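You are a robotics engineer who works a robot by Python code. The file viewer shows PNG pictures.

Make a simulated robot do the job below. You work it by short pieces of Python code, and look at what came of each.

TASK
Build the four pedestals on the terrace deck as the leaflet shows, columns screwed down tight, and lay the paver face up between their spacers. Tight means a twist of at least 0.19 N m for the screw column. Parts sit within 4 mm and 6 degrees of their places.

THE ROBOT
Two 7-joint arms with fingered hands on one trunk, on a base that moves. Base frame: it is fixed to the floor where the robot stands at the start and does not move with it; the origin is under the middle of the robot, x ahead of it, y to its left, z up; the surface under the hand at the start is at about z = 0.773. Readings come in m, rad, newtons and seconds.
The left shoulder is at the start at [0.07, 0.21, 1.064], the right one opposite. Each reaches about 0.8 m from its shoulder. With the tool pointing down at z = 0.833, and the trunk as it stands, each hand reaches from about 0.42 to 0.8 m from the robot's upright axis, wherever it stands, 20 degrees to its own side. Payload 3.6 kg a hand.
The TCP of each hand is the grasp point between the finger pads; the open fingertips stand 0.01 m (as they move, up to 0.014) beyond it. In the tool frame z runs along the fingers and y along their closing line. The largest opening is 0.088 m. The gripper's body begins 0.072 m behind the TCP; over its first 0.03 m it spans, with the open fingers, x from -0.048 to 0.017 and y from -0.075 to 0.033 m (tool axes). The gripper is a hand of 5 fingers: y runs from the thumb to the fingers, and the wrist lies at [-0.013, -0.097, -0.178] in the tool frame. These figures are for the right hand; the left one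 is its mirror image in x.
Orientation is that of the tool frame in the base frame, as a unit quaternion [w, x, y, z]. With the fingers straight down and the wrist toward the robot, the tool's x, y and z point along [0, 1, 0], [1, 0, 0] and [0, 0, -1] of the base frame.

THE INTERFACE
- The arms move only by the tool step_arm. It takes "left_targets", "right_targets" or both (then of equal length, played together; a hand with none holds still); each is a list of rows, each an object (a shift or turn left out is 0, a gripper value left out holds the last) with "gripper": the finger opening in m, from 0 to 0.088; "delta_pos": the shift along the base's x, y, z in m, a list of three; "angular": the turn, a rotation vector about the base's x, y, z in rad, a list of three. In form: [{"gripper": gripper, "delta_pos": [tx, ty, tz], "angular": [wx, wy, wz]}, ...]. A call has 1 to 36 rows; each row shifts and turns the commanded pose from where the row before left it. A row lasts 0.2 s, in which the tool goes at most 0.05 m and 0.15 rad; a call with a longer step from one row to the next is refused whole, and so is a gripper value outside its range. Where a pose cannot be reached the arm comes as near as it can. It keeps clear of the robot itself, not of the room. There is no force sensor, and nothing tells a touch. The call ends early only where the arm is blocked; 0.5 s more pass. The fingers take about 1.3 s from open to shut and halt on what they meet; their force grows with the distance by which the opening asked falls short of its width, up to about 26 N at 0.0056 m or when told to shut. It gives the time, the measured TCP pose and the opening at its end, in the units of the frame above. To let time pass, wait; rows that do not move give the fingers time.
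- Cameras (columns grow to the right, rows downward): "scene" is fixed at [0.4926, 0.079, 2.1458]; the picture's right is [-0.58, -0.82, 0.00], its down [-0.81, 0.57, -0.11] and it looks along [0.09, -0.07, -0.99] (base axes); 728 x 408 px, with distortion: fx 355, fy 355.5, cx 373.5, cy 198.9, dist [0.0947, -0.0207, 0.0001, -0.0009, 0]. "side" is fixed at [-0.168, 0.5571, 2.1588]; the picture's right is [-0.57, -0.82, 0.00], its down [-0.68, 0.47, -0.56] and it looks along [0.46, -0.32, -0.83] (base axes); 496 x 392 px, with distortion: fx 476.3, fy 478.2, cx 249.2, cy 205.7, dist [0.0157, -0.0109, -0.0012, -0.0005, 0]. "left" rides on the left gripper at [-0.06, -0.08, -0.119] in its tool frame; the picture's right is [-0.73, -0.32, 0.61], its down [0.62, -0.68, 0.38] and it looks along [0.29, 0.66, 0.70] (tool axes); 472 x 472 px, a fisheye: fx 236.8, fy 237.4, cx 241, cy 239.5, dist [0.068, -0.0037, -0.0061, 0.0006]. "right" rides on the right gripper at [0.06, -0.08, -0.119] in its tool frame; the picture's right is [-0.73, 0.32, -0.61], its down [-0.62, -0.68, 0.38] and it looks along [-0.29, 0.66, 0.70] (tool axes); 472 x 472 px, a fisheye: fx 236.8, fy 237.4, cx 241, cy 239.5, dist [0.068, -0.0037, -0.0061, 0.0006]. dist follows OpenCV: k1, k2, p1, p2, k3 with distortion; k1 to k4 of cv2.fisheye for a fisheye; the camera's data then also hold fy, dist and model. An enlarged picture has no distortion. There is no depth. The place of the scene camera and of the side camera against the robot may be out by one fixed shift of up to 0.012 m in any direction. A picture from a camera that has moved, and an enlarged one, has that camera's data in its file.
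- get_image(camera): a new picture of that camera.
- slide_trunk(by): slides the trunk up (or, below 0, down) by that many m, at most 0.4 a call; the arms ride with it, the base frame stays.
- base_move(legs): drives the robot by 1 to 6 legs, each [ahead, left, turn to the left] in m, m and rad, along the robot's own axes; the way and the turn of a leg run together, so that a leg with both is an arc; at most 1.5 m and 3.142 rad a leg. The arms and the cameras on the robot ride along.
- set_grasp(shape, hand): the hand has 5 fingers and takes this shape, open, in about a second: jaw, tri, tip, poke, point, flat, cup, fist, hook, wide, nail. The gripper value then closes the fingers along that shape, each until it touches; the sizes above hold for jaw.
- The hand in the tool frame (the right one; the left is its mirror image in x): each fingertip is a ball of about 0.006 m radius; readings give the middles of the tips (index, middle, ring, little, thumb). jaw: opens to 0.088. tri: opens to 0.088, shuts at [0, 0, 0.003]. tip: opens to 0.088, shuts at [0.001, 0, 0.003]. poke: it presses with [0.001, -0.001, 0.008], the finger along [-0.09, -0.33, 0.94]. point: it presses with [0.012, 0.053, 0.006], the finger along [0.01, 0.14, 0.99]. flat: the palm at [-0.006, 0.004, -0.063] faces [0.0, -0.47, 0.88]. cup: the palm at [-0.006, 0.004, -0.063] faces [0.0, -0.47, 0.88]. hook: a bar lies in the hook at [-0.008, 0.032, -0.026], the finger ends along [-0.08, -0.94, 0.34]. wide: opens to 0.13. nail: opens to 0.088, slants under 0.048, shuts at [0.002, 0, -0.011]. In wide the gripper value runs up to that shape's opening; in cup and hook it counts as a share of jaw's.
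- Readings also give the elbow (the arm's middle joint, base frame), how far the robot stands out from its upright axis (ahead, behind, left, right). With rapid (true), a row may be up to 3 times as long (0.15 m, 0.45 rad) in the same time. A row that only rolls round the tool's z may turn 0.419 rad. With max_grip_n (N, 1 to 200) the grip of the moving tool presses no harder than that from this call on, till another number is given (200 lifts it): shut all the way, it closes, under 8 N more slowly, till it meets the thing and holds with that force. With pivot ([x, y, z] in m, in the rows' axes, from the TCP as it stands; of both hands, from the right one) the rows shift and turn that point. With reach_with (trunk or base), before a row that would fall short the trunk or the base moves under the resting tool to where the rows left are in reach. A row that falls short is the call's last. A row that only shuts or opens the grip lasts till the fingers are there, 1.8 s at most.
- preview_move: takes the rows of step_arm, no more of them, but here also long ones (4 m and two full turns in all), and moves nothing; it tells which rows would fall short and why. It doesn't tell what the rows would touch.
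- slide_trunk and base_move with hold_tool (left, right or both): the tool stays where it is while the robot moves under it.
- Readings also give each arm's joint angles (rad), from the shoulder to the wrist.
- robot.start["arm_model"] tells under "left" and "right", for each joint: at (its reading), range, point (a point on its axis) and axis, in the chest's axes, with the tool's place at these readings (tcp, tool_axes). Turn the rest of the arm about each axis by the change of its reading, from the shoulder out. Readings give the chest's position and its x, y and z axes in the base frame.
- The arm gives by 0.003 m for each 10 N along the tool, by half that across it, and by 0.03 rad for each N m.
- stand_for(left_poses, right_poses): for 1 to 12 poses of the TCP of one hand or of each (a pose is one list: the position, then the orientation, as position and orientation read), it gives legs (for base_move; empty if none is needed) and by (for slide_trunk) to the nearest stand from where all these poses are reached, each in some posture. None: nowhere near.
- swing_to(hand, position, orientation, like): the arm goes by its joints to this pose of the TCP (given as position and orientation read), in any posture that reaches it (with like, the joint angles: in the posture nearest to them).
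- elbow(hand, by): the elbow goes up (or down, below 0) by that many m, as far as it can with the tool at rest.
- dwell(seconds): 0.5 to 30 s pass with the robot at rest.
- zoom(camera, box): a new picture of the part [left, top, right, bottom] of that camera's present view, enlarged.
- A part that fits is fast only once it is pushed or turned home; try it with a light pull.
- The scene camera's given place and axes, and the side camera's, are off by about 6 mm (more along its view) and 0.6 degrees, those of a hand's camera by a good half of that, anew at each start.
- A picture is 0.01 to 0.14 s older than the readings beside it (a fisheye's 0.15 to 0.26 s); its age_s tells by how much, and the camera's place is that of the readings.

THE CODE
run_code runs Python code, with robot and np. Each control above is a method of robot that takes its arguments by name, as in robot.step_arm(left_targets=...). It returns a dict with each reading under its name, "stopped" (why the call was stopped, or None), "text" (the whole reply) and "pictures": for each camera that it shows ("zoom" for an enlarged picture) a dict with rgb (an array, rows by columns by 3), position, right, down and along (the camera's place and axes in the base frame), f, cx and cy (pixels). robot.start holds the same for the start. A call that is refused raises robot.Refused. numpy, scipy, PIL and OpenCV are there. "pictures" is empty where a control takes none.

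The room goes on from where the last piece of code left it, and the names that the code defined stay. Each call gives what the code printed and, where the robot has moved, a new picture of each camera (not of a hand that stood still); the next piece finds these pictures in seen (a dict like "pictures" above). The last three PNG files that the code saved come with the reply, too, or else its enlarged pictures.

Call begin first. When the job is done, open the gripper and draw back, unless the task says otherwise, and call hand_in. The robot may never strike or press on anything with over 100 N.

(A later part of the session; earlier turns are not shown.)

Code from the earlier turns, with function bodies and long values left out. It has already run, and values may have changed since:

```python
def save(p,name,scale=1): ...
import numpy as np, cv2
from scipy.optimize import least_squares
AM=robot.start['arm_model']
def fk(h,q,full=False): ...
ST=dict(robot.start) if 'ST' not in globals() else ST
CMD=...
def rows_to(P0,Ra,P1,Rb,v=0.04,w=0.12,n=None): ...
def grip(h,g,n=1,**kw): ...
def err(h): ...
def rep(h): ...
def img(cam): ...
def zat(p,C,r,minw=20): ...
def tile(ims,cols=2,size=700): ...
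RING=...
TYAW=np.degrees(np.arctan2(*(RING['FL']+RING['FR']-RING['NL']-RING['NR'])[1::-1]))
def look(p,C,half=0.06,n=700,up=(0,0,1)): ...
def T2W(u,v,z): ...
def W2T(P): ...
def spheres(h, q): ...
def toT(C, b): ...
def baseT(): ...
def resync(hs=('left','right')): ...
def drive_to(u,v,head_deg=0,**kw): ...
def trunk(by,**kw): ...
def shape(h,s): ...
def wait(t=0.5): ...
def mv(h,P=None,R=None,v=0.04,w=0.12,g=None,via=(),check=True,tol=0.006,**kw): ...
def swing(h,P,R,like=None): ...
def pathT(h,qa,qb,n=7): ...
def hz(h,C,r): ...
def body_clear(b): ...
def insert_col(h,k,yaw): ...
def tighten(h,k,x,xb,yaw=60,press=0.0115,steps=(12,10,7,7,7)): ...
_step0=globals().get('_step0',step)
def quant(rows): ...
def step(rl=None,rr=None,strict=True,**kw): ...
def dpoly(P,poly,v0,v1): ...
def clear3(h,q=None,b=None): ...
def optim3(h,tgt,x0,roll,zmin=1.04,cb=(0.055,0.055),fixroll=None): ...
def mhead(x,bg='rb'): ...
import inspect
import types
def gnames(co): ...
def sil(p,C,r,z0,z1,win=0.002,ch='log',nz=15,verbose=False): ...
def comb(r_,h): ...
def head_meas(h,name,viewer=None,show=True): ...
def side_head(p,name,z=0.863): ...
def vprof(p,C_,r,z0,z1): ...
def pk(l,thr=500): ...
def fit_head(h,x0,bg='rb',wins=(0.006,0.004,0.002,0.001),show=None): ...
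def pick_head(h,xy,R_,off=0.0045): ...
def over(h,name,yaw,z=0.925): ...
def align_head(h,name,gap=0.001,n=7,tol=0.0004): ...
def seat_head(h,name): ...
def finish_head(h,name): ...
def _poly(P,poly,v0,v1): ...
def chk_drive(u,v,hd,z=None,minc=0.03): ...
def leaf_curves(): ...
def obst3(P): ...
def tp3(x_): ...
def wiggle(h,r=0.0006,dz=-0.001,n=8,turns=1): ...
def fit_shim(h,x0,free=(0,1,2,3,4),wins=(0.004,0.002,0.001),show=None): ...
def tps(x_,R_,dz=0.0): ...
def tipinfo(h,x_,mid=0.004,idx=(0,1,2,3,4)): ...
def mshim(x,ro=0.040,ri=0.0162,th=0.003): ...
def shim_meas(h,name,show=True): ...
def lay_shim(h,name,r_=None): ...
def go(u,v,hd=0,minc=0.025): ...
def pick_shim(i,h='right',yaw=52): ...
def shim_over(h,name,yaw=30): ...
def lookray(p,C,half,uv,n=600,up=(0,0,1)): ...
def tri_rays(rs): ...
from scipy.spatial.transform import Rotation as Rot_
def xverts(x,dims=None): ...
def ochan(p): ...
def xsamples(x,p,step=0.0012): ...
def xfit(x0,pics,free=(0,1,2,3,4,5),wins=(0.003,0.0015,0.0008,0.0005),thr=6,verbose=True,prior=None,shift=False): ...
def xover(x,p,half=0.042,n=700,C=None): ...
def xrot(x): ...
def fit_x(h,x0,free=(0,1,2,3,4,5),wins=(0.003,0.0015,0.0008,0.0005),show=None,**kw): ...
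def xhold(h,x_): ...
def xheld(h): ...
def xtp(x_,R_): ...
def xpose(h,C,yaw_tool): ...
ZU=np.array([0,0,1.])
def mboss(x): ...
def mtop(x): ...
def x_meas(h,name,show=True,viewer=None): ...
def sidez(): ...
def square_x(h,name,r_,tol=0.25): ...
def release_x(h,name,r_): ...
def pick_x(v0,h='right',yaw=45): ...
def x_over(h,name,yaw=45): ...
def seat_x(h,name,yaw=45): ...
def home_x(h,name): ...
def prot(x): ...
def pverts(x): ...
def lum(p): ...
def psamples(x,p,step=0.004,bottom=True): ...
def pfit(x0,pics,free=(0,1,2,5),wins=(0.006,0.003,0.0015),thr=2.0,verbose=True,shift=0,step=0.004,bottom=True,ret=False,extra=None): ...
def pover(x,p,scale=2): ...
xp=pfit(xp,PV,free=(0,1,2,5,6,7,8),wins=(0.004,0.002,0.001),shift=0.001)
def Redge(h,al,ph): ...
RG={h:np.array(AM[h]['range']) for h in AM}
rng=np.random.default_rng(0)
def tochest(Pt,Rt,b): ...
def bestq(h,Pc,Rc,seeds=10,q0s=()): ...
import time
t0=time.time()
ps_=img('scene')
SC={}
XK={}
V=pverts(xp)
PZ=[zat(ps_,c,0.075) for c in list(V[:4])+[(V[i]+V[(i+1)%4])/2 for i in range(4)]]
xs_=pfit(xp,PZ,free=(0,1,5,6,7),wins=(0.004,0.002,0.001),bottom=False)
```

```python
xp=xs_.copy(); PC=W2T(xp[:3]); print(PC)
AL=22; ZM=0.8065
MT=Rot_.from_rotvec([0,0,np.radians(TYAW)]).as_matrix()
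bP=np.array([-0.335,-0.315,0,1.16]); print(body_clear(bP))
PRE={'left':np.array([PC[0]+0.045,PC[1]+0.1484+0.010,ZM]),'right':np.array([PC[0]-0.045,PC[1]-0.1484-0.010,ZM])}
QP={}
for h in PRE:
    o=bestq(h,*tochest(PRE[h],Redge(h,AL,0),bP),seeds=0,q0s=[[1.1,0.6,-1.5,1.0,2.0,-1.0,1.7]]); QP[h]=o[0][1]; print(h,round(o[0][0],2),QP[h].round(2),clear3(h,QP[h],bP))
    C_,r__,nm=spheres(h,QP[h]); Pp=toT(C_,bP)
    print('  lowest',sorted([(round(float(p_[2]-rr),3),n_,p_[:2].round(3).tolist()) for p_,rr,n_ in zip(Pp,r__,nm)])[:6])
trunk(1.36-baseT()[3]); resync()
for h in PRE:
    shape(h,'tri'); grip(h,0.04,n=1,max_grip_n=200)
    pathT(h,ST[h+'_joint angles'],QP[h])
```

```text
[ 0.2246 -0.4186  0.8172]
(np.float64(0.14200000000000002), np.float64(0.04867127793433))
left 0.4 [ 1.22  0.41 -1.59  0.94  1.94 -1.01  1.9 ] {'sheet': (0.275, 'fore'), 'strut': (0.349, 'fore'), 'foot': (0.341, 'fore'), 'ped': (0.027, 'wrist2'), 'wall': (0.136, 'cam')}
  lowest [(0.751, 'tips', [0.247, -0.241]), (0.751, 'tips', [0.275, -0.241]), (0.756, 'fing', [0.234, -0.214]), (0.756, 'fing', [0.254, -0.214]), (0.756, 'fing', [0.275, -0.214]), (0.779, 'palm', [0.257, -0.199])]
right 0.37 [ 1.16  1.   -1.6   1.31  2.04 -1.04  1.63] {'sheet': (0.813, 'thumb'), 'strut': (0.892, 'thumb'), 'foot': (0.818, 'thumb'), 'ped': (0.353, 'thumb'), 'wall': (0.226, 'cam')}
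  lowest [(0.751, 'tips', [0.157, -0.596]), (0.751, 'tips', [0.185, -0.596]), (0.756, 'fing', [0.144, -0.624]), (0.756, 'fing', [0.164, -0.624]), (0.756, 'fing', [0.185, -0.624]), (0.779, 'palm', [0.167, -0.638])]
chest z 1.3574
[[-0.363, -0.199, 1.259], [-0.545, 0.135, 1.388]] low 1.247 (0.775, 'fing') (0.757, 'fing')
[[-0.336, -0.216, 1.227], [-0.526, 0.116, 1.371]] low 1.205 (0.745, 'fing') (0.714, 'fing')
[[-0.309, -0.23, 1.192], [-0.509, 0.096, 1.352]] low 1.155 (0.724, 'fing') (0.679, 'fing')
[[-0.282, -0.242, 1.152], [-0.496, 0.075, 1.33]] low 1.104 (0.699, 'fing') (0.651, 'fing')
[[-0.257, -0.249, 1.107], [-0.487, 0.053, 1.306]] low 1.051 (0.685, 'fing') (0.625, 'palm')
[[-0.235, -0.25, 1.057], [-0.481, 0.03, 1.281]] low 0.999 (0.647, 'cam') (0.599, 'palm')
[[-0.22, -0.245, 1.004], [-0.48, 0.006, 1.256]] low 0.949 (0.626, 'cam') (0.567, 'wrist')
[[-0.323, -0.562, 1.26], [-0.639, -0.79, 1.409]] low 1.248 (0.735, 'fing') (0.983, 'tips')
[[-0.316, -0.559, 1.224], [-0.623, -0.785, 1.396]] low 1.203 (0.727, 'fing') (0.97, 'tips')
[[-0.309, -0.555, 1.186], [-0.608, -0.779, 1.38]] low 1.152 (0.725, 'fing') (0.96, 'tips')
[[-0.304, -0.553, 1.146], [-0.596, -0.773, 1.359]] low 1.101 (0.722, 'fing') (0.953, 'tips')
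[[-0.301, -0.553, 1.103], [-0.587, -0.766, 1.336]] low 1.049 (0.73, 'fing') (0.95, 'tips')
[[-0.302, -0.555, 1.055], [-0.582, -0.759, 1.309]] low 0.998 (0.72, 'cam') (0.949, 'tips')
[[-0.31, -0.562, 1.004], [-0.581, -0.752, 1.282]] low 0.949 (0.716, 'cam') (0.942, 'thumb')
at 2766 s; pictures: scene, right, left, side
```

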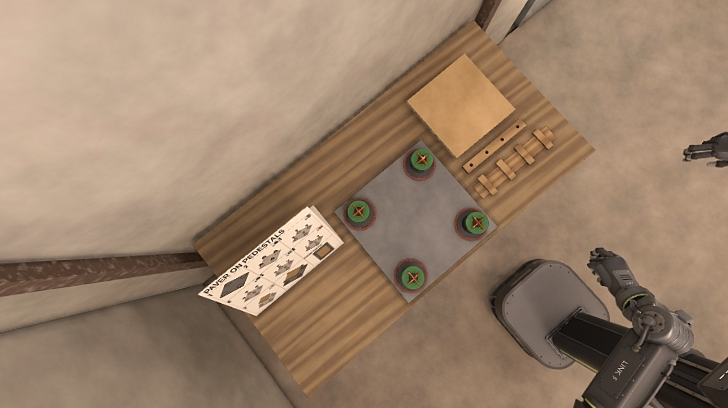

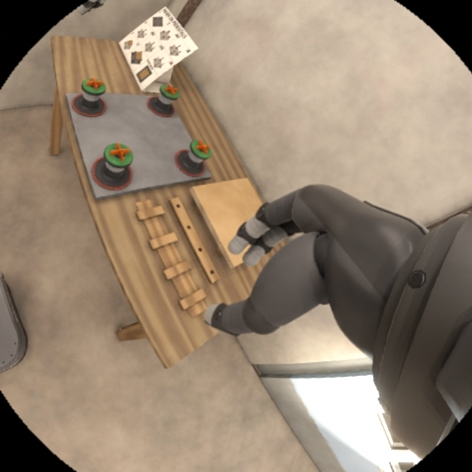

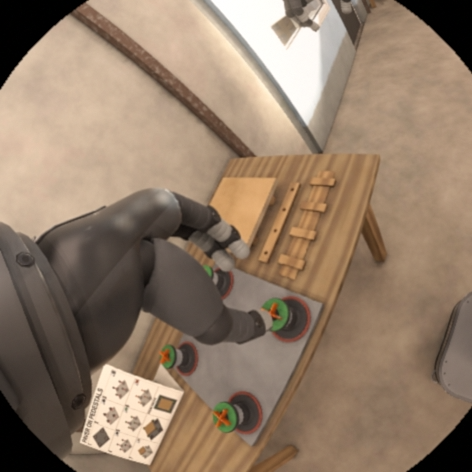

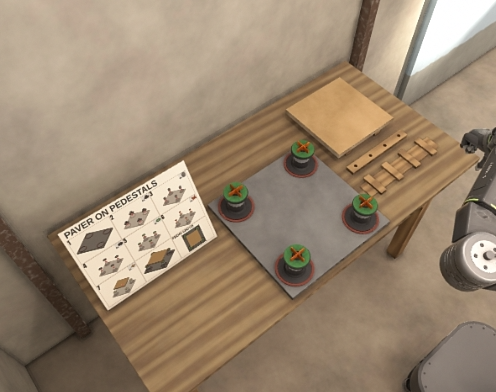

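```python
bP=np.array([-0.335,-0.305,0,1.16]); print(body_clear(bP))
for h in ('right','left'):
    o=bestq(h,*tochest(PRE[h],Redge(h,AL,0),bP),seeds=0,q0s=[QP[h]]); QP[h]=o[0][1]
    b=np.array(baseT()); Pt=PRE[h]+np.array([b[0]-bP[0],b[1]-bP[1],b[3]-bP[3]])
    swing(h,T2W(*Pt),MT@Redge(h,AL,0),like=QP[h]); resync(); rep(h); print(QP[h].round(2),ST[h+'_fingertips'])
ims=[]
for h,o_ in(('left','right'),('right','left')):
    C_=CMD[o_][0]-CMD[o_][1]@np.array([0,0,0.03]); pw,pz=hz(h,C_,0.09); ims.append(look(pz,C_,0.09))
save(tile(ims),'a.png')
```

```text
(np.float64(0.14200000000000002), np.float64(0.05846568297574749))
right cmd [ 0.2198 -0.692   1.0039] yaw -85.6 err mm [-0.1 -0.6  0.3] deg [ 0.05 -0.05 -0.03] fk-cmd [-1.2 -0.   0.5] grip 0.0396 q [ 1.14  1.01 -1.58  1.3   2.04 -1.06  1.61] chestz 1.3584
right cmd [ 0.2191 -0.6923  1.0043] yaw -85.4 err mm [ 0.6 -0.3 -0.1] deg [0.04 0.05 0.02] fk-cmd [-0.6  0.3  0.1] grip 0.0396 q [ 1.14  1.01 -1.58  1.3   2.04 -1.06  1.61] chestz 1.3584
[ 1.17  1.01 -1.61  1.29  2.06 -1.05  1.6 ] [[0.0067, 0.0254, 0.0028], [-0.0073, 0.0259, 0.0032], [-0.0214, -0.0061, -0.0454], [-0.03, -0.007, -0.0524], [0.0002, -0.0269, 0.0028]]
left cmd [ 0.2854 -0.3698  1.0049] yaw 94.4 err mm [-0.8  0.1 -1.2] deg [-0.21  0.08 -0.19] fk-cmd [0.4 0.4 1.1] grip 0.0397 q [ 1.19  0.39 -1.52  0.94  1.86 -1.04  1.93] chestz 1.3585
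left cmd [ 0.2852 -0.3695  1.0048] yaw 94.3 err mm [-0.6 -0.2 -1.1] deg [-0.01  0.09 -0.07] fk-cmd [0.6 0.2 1.1] grip 0.0397 q [ 1.19  0.39 -1.52  0.94  1.86 -1.04  1.93] chestz 1.3585
[ 1.22  0.39 -1.59  0.93  1.93 -1.01  1.92] [[-0.0068, 0.0263, 0.0025], [0.0066, 0.0266, 0.0025], [0.0205, -0.0063, -0.0473], [0.0312, -0.0064, -0.0515], [-0.0005, -0.0258, 0.0015]]
at 2770 s; pictures: scene, right, left, side, a.png
```

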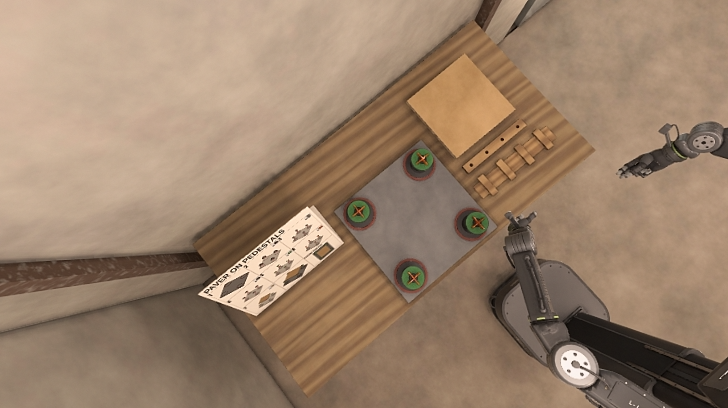

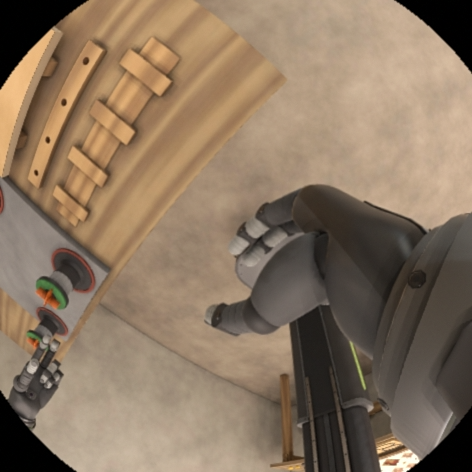

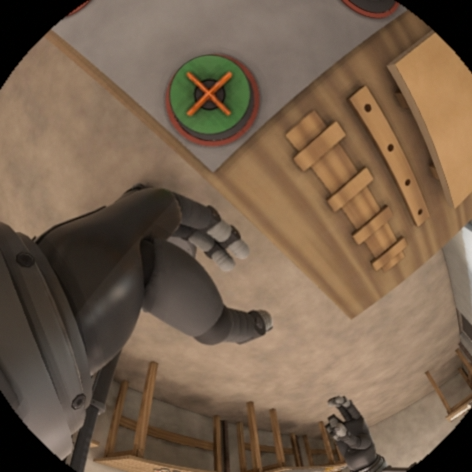

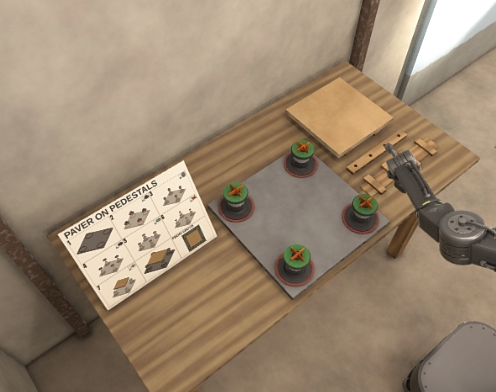

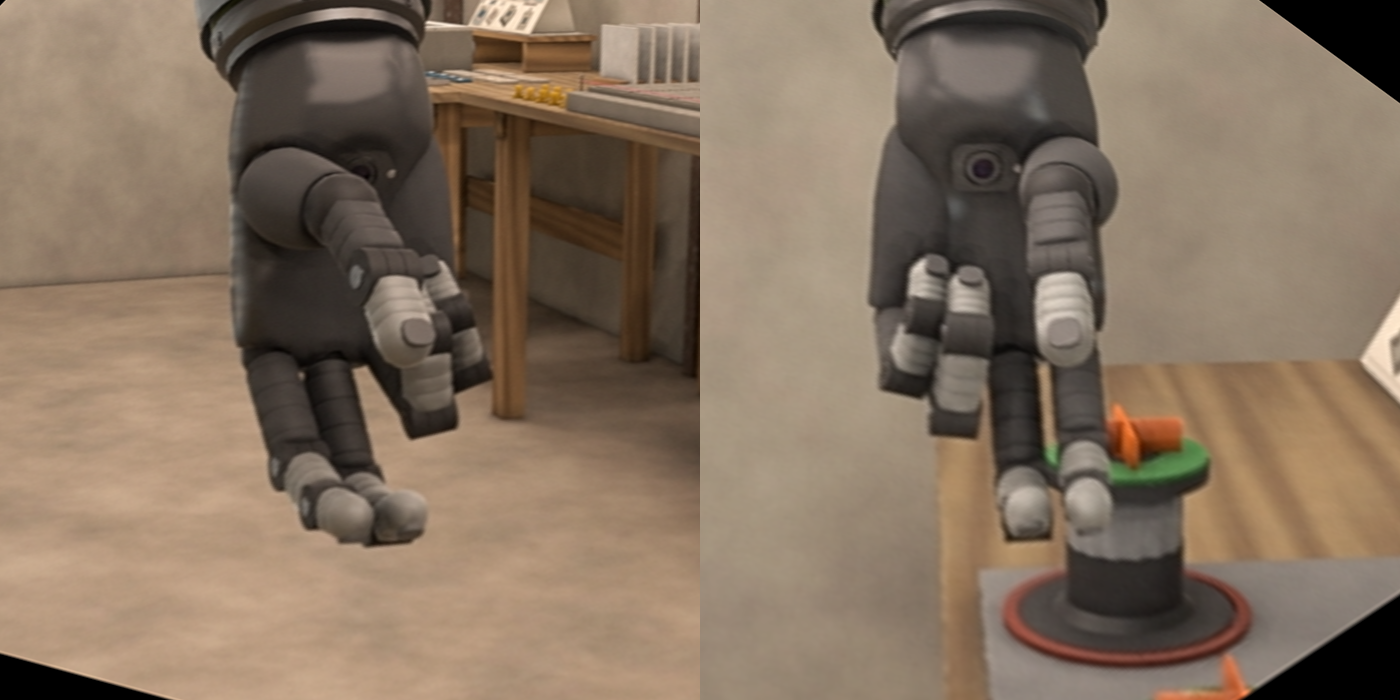

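```python
go(bP[0]-0.004,bP[1],minc=0.02)
trunk(-0.13); resync()
for h in('left','right'): rep(h); print(h,W2T(CMD[h][0]).round(4),PRE[h].round(4),clear3(h))
XPH={}; ims=[]
for h in('left','right'):
    pw=hz(h,xp[:3],0.1)[0]
    XPH[h]=pfit(xp,[pw],free=(0,1,2,5),wins=(0.005,0.003,0.0015)); ims.append(pover(XPH[h],pw))
save(tile(ims,size=900),'a.png')
```

```text
{'sheet': (0.334, 'left', 'fore'), 'strut': (0.415, 'left', 'fore'), 'foot': (0.485, 'left', 'fore'), 'ped': (0.074, 'left', 'fing'), 'wall': (0.141, 'left', 'cam'), 'body': (0.059,)}
base now [-0.3465 -0.306 ] head -0.04 z 1.3577
chest z 1.2288
left cmd [ 0.7605 -0.3383  0.8758] yaw 94.2 err mm [ 0.2 -0.4 -0.9] deg [0.07 0.04 0.04] fk-cmd [-0.2  0.4  0.9] grip 0.0397 q [ 1.19  0.39 -1.52  0.94  1.87 -1.04  1.93] chestz 1.2288
left [ 0.2568 -0.2608  0.8758] [ 0.2696 -0.2602  0.8065] {'sheet': (0.292, 'fore'), 'strut': (0.364, 'fore'), 'foot': (0.383, 'fore'), 'ped': (0.026, 'palm'), 'wall': (0.149, 'cam')}
right cmd [ 0.694  -0.6602  0.8747] yaw -85.2 err mm [ 0.2 -0.5 -1. ] deg [0.07 0.02 0.07] fk-cmd [-0.2  0.5  1. ] grip 0.0396 q [ 1.15  1.02 -1.58  1.31  2.04 -1.06  1.62] chestz 1.2288
right [ 0.1658 -0.5766  0.8747] [ 0.1796 -0.577   0.8065] {'sheet': (0.813, 'thumb'), 'strut': (0.892, 'thumb'), 'foot': (0.827, 'thumb'), 'ped': (0.354, 'thumb'), 'wall': (0.24, 'cam')}
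pfit T [ 224.9 -419.   815.6] tilt [0. 0.] yaw -0.17 dims [296.7 296.8  21.7] n 306 inl 267 med 0.20 
pfit T [ 225.  -421.9  814.8] tilt [0. 0.] yaw -0.01 dims [296.7 296.8  21.7] n 308 inl 292 med 0.11
at 2776 s; pictures: scene, right, left, side, a.png
```

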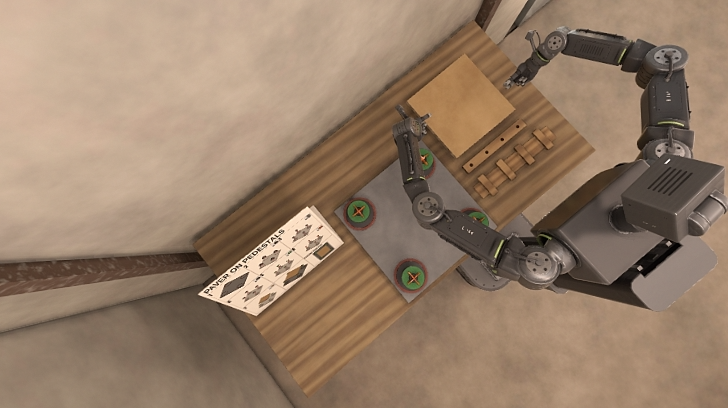

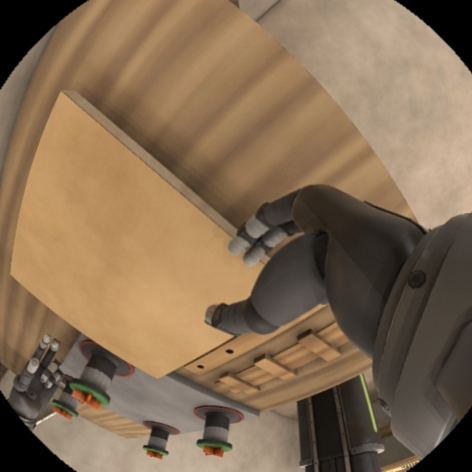

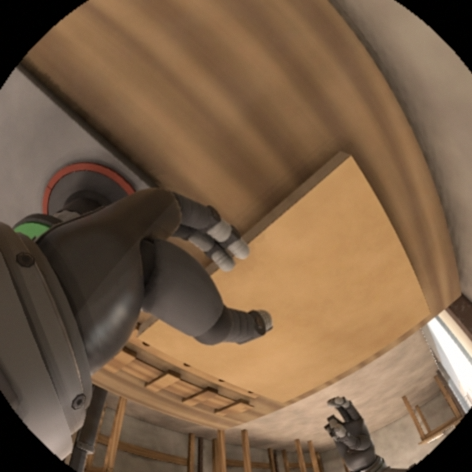

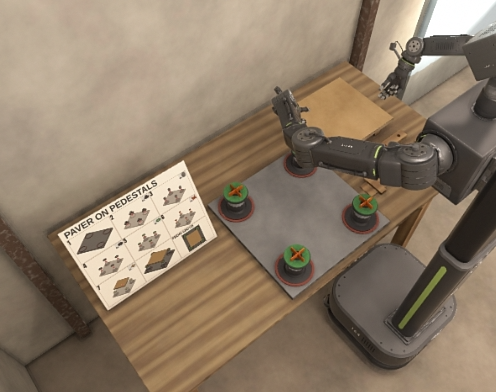

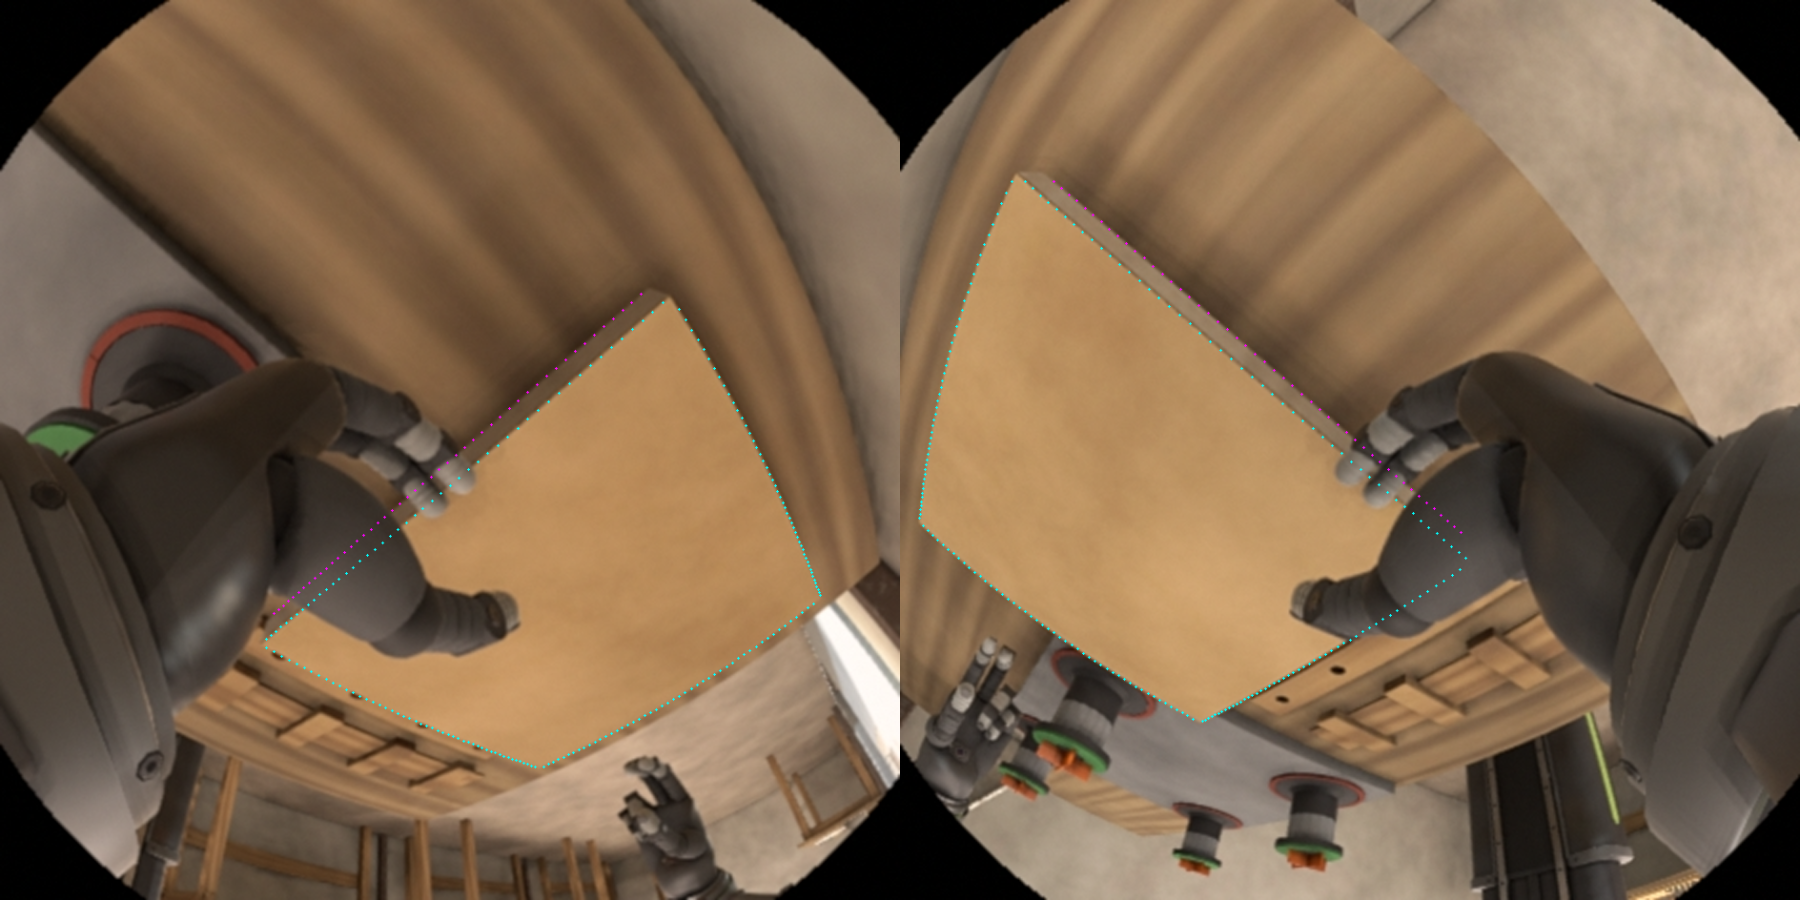

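```python
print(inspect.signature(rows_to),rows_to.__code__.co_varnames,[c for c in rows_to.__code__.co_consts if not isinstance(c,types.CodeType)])
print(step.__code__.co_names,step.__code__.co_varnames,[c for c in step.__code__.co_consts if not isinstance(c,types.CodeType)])
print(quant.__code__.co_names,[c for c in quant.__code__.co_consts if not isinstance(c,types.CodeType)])
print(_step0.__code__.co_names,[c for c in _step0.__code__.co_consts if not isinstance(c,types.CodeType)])
def edge_tcp(h,x_,s_edge,dz=0.0):
    """TCP for hand h so that the paver's edge is s_edge inward (+) of the TCP"""
    sg=1 if h=='left' else -1; M=prot(x_)
    return np.array(x_[:3])+M@np.array([sg*0.045,sg*(x_[7]/2+s_edge),-x_[8]/2+dz]), M@Redge(h,AL,0)
for h in('left','right'):
    x_=XPH[h].copy(); x_[8]=0.0205
    P,R=edge_tcp(h,x_,0.011); P[2]=CMD[h][0][2]
    mv(h,P,R,v=0.008); rep(h)
trunk(-0.035); resync()
ims=[]
for h in('left','right'):
    pw=hz(h,xp[:3],0.1)[0]
    XPH[h]=pfit(XPH[h],[pw],free=(0,1,2,5,8),wins=(0.004,0.002,0.001)); ims.append(pover(XPH[h],pw))
    print(h,((edge_tcp(h,XPH[h],0.011)[0]-CMD[h][0])*1e3).round(1),clear3(h))
save(tile(ims,size=900),'a.png')
```

```text
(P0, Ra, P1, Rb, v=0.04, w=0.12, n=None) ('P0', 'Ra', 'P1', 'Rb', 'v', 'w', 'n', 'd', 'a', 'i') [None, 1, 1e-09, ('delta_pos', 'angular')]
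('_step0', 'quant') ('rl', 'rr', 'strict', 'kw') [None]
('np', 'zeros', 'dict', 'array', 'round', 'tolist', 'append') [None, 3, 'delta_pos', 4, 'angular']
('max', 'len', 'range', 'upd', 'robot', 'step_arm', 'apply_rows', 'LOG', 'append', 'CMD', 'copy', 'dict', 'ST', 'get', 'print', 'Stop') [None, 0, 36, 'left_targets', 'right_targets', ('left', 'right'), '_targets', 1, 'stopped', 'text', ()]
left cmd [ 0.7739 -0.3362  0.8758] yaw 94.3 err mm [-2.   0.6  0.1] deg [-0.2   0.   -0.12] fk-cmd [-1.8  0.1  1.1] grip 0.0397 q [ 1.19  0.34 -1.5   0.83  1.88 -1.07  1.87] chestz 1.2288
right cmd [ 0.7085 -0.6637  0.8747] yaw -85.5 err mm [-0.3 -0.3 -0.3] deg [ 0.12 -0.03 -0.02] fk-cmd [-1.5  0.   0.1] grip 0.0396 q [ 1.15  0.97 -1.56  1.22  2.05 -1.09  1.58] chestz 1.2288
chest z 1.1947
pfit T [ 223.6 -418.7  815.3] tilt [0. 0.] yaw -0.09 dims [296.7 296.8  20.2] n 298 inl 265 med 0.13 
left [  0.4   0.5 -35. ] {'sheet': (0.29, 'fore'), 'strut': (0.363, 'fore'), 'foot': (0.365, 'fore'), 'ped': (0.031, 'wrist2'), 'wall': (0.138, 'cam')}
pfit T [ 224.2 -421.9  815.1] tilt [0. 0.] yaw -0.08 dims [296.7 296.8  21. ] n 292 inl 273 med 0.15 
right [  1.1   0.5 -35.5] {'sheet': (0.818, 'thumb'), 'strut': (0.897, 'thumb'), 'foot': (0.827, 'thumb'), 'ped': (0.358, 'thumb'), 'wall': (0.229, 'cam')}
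at 2779 s; pictures: scene, right, left, side, a.png
```

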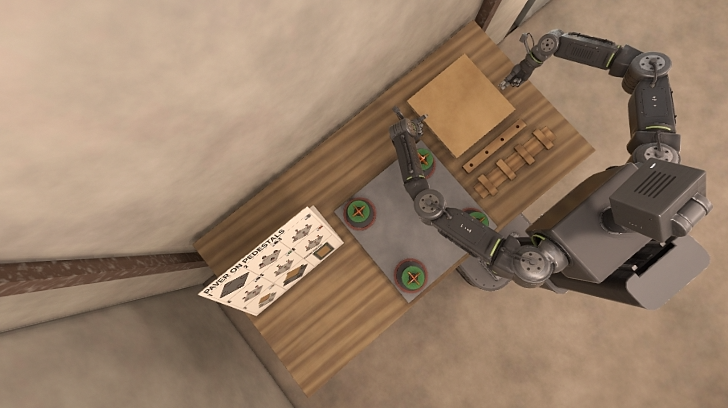

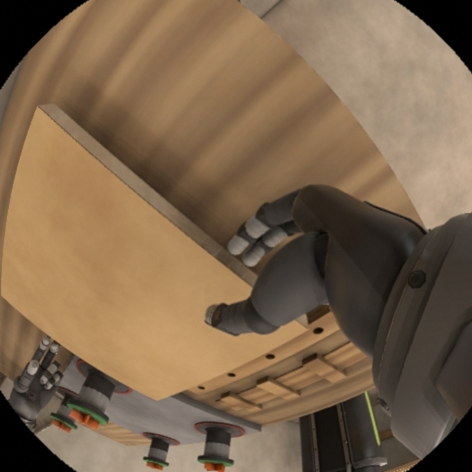

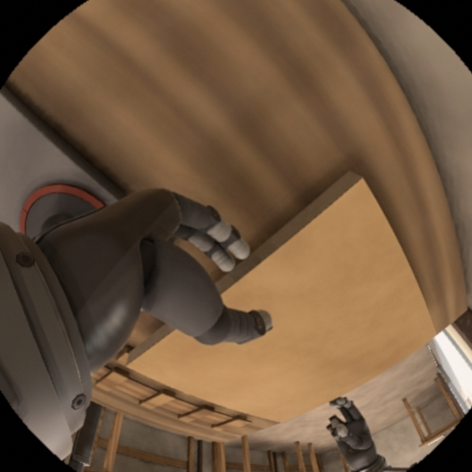

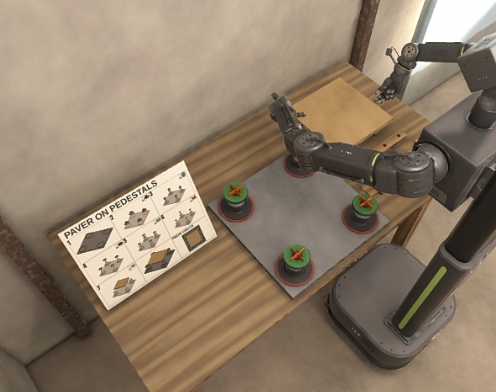

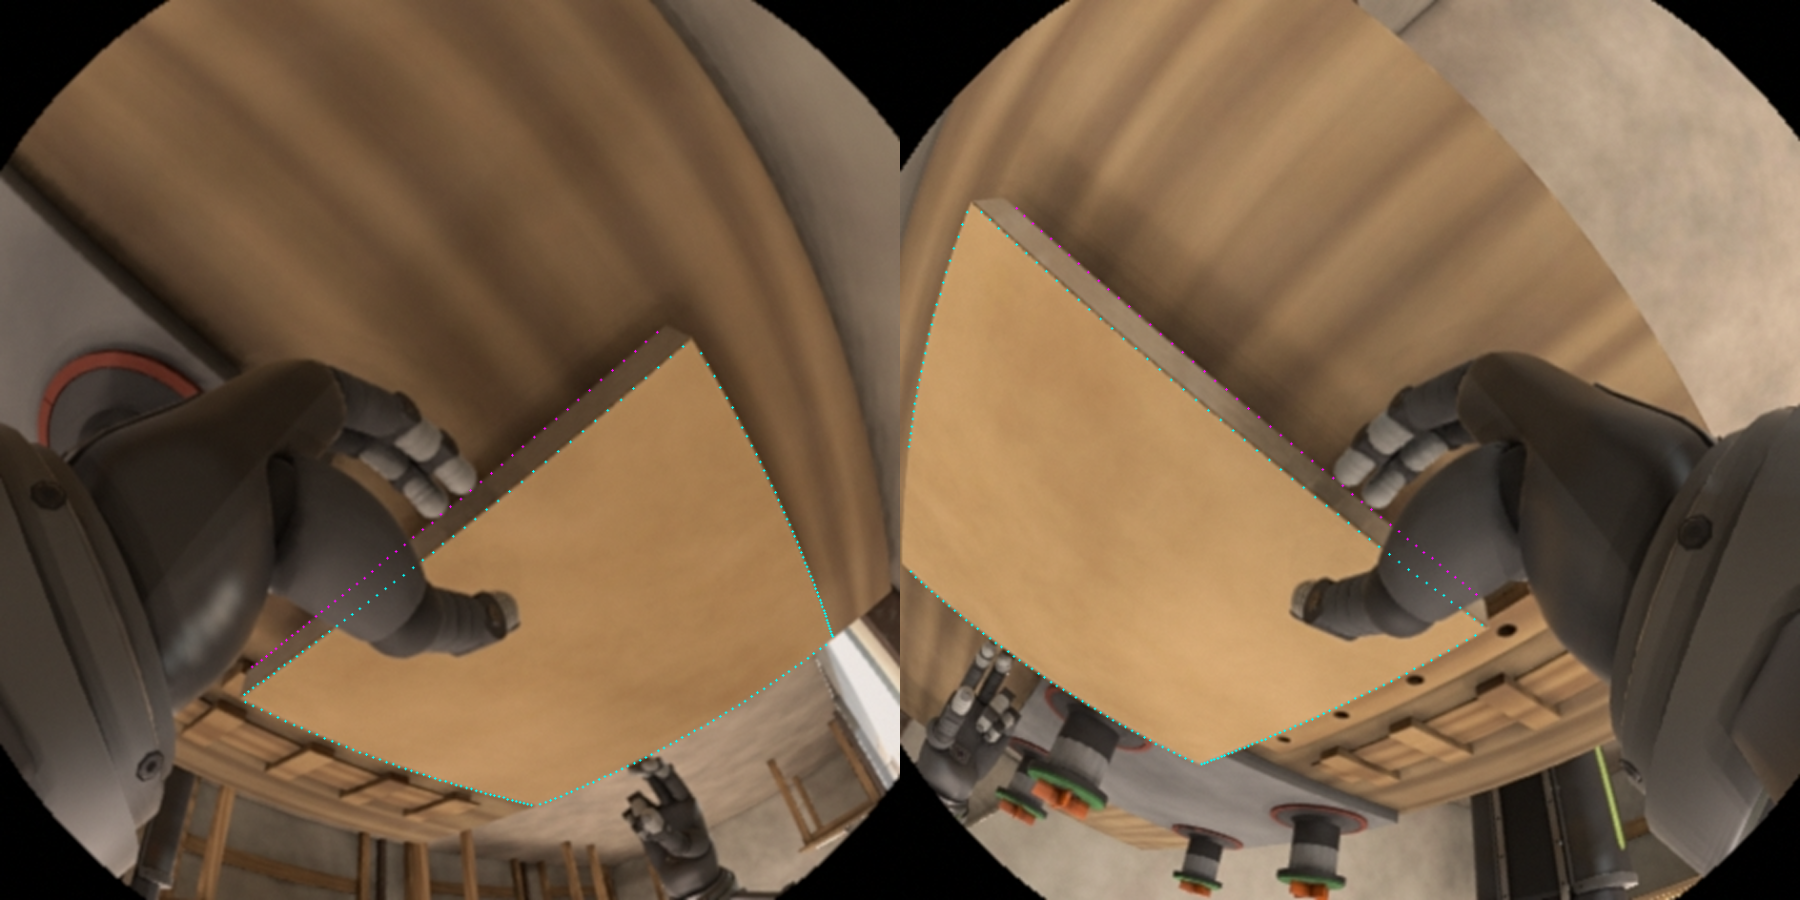

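```python
trunk(-0.034); resync()
def pm(show=None,free=(0,1,2,5),wins=(0.004,0.002,0.001)):
    for h in('left','right'):
        pw=hz(h,XPH[h][:3],0.1)[0]
        XPH[h]=pfit(XPH[h],[pw],free=free,wins=wins)
        if show is not None: show.append(pover(XPH[h],pw))
for h in XPH: XPH[h][8]=0.0205
pm()
for h in('left','right'):
    P,R=edge_tcp(h,XPH[h],0.011,0.001); print(h,((P-CMD[h][0])*1e3).round(1),err(h)[0].round(1))
    assert np.linalg.norm(P-CMD[h][0])<0.005
    P2,R=edge_tcp(h,XPH[h],-0.017,0.001)
    mv(h,P2,R,via=[(P,R)],v=0.006); rep(h)
wait(0.5); ims=[]; pm(ims)
for h in('left','right'):
    P,R=edge_tcp(h,XPH[h],-0.017,0.001); print(h,((P-CMD[h][0])*1e3).round(1))
    pw,pz=hz(h,CMD[h][0],0.06); ims.append(look(pz,CMD[h][0],0.06))
save(tile(ims,size=700),'a.png')
```

```text
chest z 1.1607
pfit T [ 224.7 -418.4  815.5] tilt [0. 0.] yaw -0.15 dims [296.7 296.8  20.5] n 304 inl 265 med 0.13 
pfit T [ 225.4 -422.1  815.5] tilt [0. 0.] yaw 0.02 dims [296.7 296.8  20.5] n 263 inl 248 med 0.09 
left [ 0.7  0.5 -0.9] [ 0.8 -0.1 -1.1]
left cmd [ 0.7757 -0.3636  0.8063] yaw 94.2 err mm [-0.7 -0.5 -1.3] deg [-0.06 -0.08  0.11] fk-cmd [-0.8 -0.7  0.7] grip 0.0397 q [ 1.19  0.27 -1.5   0.79  1.86 -1.06  1.9 ] chestz 1.1607
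right [ 1.3 -0.1  0.6] [ 0.3 -0.5 -1.2]
right cmd [ 0.7068 -0.636   0.8063] yaw -85.6 err mm [-0.4  0.9 -2.3] deg [-0.11 -0.18 -0.1 ] fk-cmd [-1.5  1.4 -0.1] grip 0.0396 q [ 1.16  0.95 -1.57  1.28  2.02 -1.05  1.66] chestz 1.1607
pfit T [ 225.5 -419.   816.2] tilt [0. 0.] yaw -0.08 dims [296.7 296.8  20.5] n 301 inl 250 med 0.14 
pfit T [ 225.8 -423.1  817. ] tilt [0. 0.] yaw -0.07 dims [296.7 296.8  20.5] n 261 inl 234 med 0.14 
left [ 0.7 -0.4  0.7]
right [ 0.3 -0.9  1.4]
at 2784 s; pictures: scene, right, left, side, a.png
```

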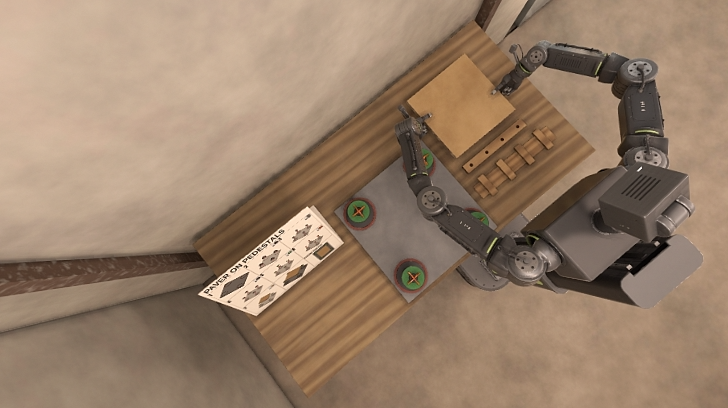

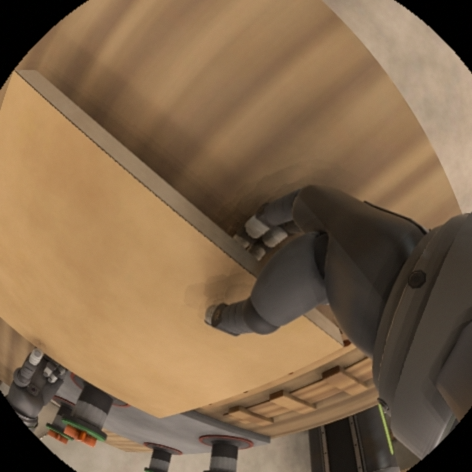

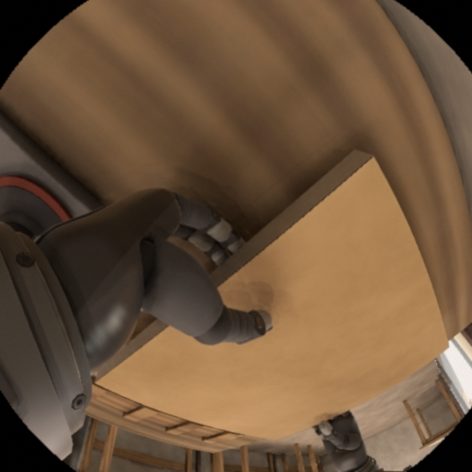

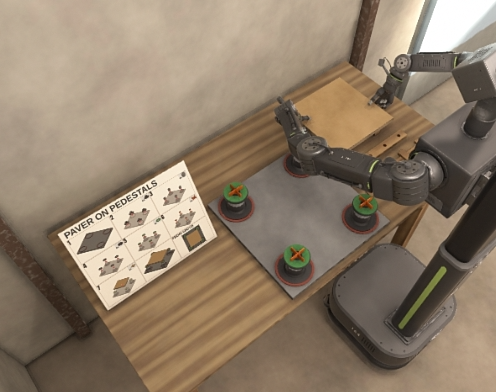

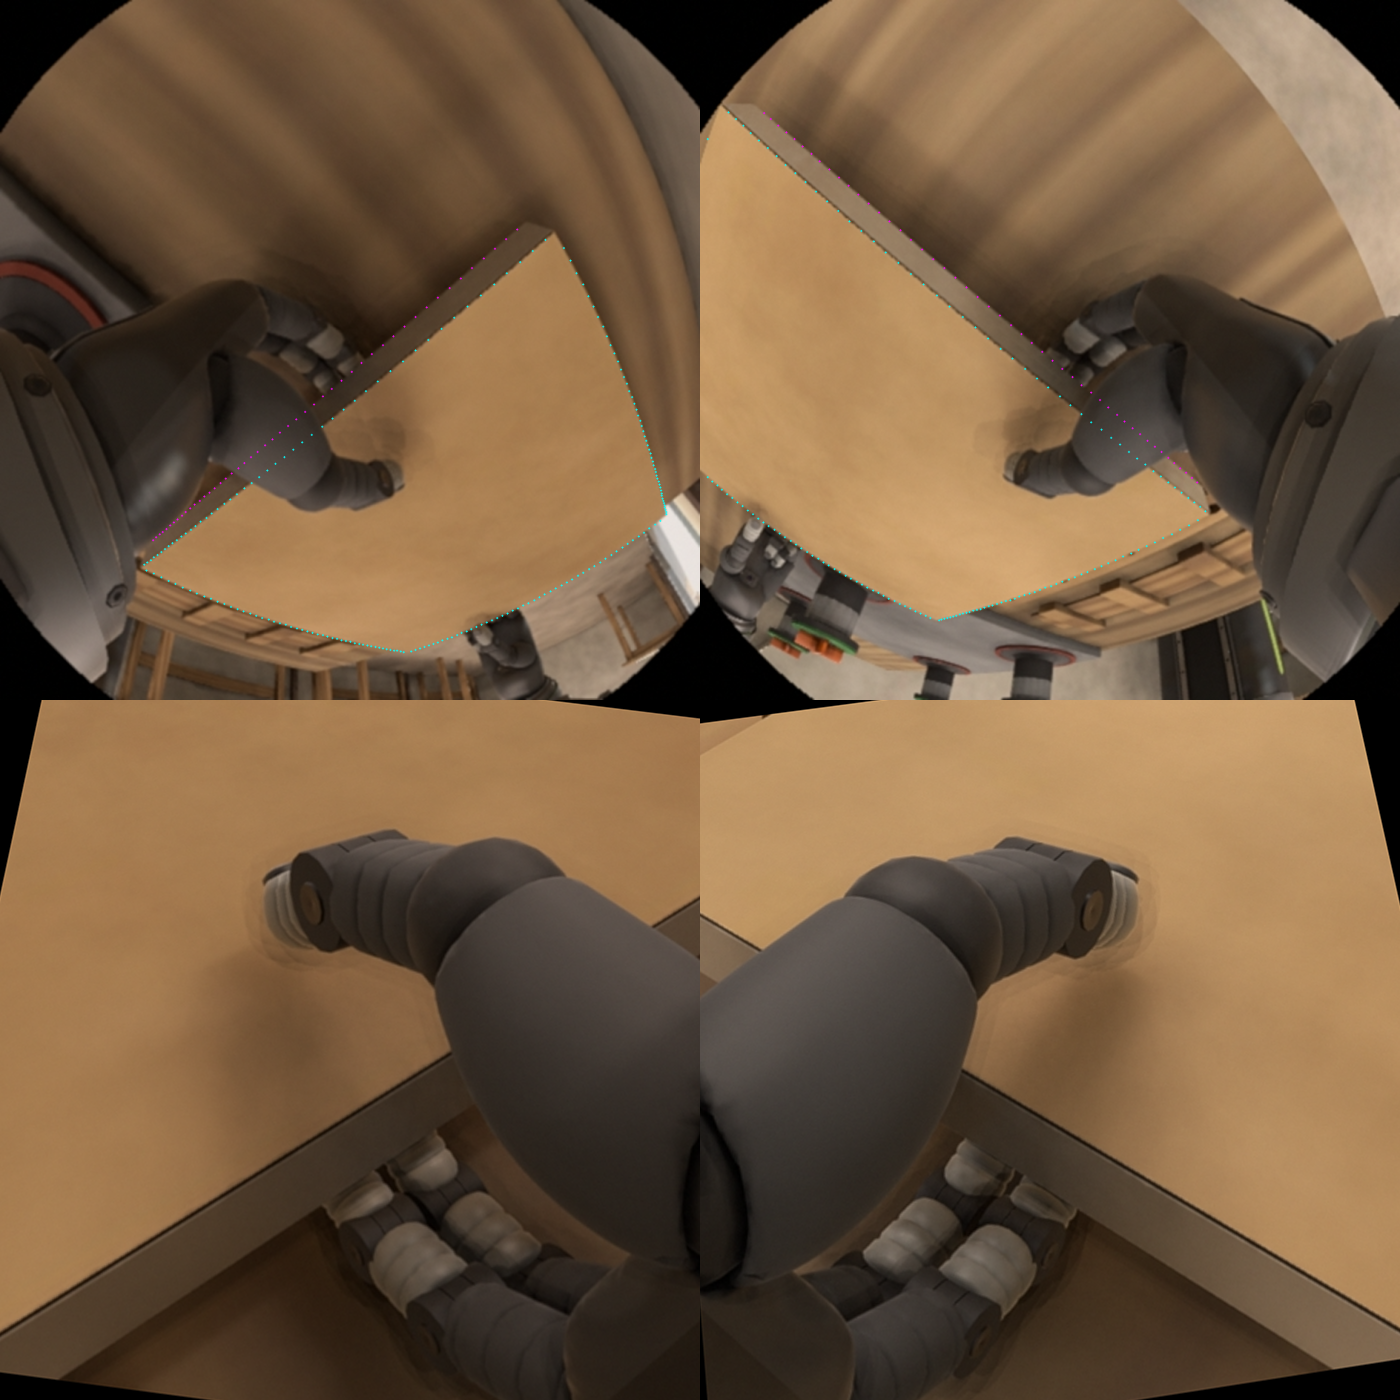

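```python
import inspect
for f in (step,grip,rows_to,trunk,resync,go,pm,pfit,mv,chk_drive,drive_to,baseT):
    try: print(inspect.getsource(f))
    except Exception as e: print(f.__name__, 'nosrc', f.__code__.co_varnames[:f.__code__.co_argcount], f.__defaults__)
print(CMD)
print({k:v for k,v in ST.items() if k not in('pictures','text')})
```

```text
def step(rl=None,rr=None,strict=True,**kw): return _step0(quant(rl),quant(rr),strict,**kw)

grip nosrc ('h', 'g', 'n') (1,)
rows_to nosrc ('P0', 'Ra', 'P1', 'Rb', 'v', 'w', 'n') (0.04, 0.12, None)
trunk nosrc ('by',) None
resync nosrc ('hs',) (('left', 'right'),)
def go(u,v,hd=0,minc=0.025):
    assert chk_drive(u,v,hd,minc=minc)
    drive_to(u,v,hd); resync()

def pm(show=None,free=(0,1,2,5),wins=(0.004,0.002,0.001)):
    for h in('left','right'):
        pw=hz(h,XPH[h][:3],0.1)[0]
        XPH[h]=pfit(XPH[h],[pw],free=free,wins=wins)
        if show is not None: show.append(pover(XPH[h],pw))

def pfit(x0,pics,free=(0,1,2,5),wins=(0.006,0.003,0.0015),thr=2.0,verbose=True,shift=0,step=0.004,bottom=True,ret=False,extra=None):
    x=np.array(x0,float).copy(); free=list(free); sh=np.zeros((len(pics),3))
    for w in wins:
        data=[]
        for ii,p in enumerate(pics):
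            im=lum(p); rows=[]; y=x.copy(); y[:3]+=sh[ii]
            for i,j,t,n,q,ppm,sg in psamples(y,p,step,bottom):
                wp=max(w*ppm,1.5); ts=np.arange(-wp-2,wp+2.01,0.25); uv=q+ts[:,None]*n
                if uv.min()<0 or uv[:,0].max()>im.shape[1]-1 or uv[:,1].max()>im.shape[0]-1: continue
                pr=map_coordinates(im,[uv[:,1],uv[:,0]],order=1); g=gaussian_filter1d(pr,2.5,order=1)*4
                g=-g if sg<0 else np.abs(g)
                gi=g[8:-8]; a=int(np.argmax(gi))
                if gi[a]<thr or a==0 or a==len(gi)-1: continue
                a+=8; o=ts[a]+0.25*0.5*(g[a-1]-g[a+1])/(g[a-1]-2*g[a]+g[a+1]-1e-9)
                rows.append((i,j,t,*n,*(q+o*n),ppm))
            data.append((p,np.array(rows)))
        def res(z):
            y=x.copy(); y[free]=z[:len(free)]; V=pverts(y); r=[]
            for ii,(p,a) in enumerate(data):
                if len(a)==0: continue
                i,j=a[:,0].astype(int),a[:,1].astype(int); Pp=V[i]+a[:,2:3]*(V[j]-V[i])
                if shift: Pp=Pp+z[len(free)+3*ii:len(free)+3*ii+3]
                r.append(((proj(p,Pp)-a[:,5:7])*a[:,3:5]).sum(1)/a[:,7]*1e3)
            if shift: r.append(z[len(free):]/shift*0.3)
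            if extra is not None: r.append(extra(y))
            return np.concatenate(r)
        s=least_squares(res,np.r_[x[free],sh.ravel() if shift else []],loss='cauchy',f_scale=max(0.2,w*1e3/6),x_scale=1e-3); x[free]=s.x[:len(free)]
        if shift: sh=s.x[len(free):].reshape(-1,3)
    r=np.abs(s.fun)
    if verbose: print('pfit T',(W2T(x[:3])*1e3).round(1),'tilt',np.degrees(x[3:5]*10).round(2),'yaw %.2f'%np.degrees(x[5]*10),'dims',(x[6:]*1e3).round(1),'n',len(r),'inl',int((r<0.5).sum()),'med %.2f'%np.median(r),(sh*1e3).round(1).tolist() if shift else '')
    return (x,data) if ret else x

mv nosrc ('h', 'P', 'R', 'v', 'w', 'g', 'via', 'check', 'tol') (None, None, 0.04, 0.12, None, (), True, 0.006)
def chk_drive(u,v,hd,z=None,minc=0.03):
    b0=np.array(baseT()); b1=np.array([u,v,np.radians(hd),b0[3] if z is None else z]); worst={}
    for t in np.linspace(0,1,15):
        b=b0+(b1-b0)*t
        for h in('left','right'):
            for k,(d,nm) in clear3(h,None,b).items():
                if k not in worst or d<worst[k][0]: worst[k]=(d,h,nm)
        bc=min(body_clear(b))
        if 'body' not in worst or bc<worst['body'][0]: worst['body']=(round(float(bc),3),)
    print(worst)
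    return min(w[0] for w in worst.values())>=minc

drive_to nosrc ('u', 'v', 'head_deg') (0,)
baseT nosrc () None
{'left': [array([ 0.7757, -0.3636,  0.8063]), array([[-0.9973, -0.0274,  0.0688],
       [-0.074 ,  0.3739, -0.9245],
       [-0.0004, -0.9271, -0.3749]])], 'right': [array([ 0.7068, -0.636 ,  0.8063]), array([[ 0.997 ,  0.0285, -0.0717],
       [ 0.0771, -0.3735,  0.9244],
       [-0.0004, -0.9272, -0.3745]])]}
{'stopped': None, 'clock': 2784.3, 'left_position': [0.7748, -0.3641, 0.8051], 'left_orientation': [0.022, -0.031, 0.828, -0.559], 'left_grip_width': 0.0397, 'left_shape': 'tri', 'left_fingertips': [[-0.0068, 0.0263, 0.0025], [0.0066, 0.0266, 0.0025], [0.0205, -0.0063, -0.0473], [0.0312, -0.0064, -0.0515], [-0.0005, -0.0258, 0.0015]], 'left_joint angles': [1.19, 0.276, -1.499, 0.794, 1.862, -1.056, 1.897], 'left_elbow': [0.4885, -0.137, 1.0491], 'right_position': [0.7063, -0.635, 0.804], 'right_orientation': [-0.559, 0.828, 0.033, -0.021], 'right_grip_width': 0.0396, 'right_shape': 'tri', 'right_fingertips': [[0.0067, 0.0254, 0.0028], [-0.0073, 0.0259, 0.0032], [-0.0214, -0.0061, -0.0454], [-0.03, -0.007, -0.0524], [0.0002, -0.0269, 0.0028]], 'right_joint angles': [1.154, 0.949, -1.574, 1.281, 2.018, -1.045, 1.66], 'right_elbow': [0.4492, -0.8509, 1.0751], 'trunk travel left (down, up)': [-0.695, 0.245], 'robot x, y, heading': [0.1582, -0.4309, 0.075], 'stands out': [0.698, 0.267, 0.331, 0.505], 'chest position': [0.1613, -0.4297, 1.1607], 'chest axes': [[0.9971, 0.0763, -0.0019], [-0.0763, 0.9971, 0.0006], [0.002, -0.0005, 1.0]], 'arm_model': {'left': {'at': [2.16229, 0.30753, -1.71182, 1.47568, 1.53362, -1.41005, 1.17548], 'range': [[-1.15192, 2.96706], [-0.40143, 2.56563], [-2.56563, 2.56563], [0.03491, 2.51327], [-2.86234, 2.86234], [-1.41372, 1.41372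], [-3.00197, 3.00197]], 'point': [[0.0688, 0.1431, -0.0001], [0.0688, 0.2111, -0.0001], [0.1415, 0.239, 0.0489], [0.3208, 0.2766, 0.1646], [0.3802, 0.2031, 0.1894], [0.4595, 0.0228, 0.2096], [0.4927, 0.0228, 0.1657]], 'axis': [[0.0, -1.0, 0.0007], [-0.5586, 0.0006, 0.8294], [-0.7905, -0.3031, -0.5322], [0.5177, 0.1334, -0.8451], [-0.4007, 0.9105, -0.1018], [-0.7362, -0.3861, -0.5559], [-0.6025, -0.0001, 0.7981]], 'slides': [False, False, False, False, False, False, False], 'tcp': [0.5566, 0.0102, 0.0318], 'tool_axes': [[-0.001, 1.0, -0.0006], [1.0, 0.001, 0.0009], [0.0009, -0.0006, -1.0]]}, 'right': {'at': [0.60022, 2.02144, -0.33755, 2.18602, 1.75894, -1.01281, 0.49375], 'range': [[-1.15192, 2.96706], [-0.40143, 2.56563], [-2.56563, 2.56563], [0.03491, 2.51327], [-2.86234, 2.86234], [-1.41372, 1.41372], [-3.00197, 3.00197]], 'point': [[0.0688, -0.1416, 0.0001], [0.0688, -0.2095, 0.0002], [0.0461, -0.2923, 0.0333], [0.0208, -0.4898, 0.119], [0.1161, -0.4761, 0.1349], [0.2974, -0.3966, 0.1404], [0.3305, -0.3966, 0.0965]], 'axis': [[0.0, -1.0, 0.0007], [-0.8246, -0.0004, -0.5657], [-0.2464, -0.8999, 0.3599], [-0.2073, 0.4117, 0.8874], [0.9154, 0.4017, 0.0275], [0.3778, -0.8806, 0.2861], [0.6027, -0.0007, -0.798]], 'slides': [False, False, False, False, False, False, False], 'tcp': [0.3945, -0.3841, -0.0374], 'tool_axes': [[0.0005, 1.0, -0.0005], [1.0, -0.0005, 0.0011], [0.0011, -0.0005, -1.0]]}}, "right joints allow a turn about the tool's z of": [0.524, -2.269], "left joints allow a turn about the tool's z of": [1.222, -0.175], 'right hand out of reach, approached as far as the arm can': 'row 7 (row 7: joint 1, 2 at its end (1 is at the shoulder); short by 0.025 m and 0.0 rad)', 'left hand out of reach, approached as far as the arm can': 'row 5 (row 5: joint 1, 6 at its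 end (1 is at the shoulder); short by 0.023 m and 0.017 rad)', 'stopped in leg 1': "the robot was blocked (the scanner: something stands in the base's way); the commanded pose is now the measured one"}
at 2784 s; pictures: none, as the robot has not moved
```

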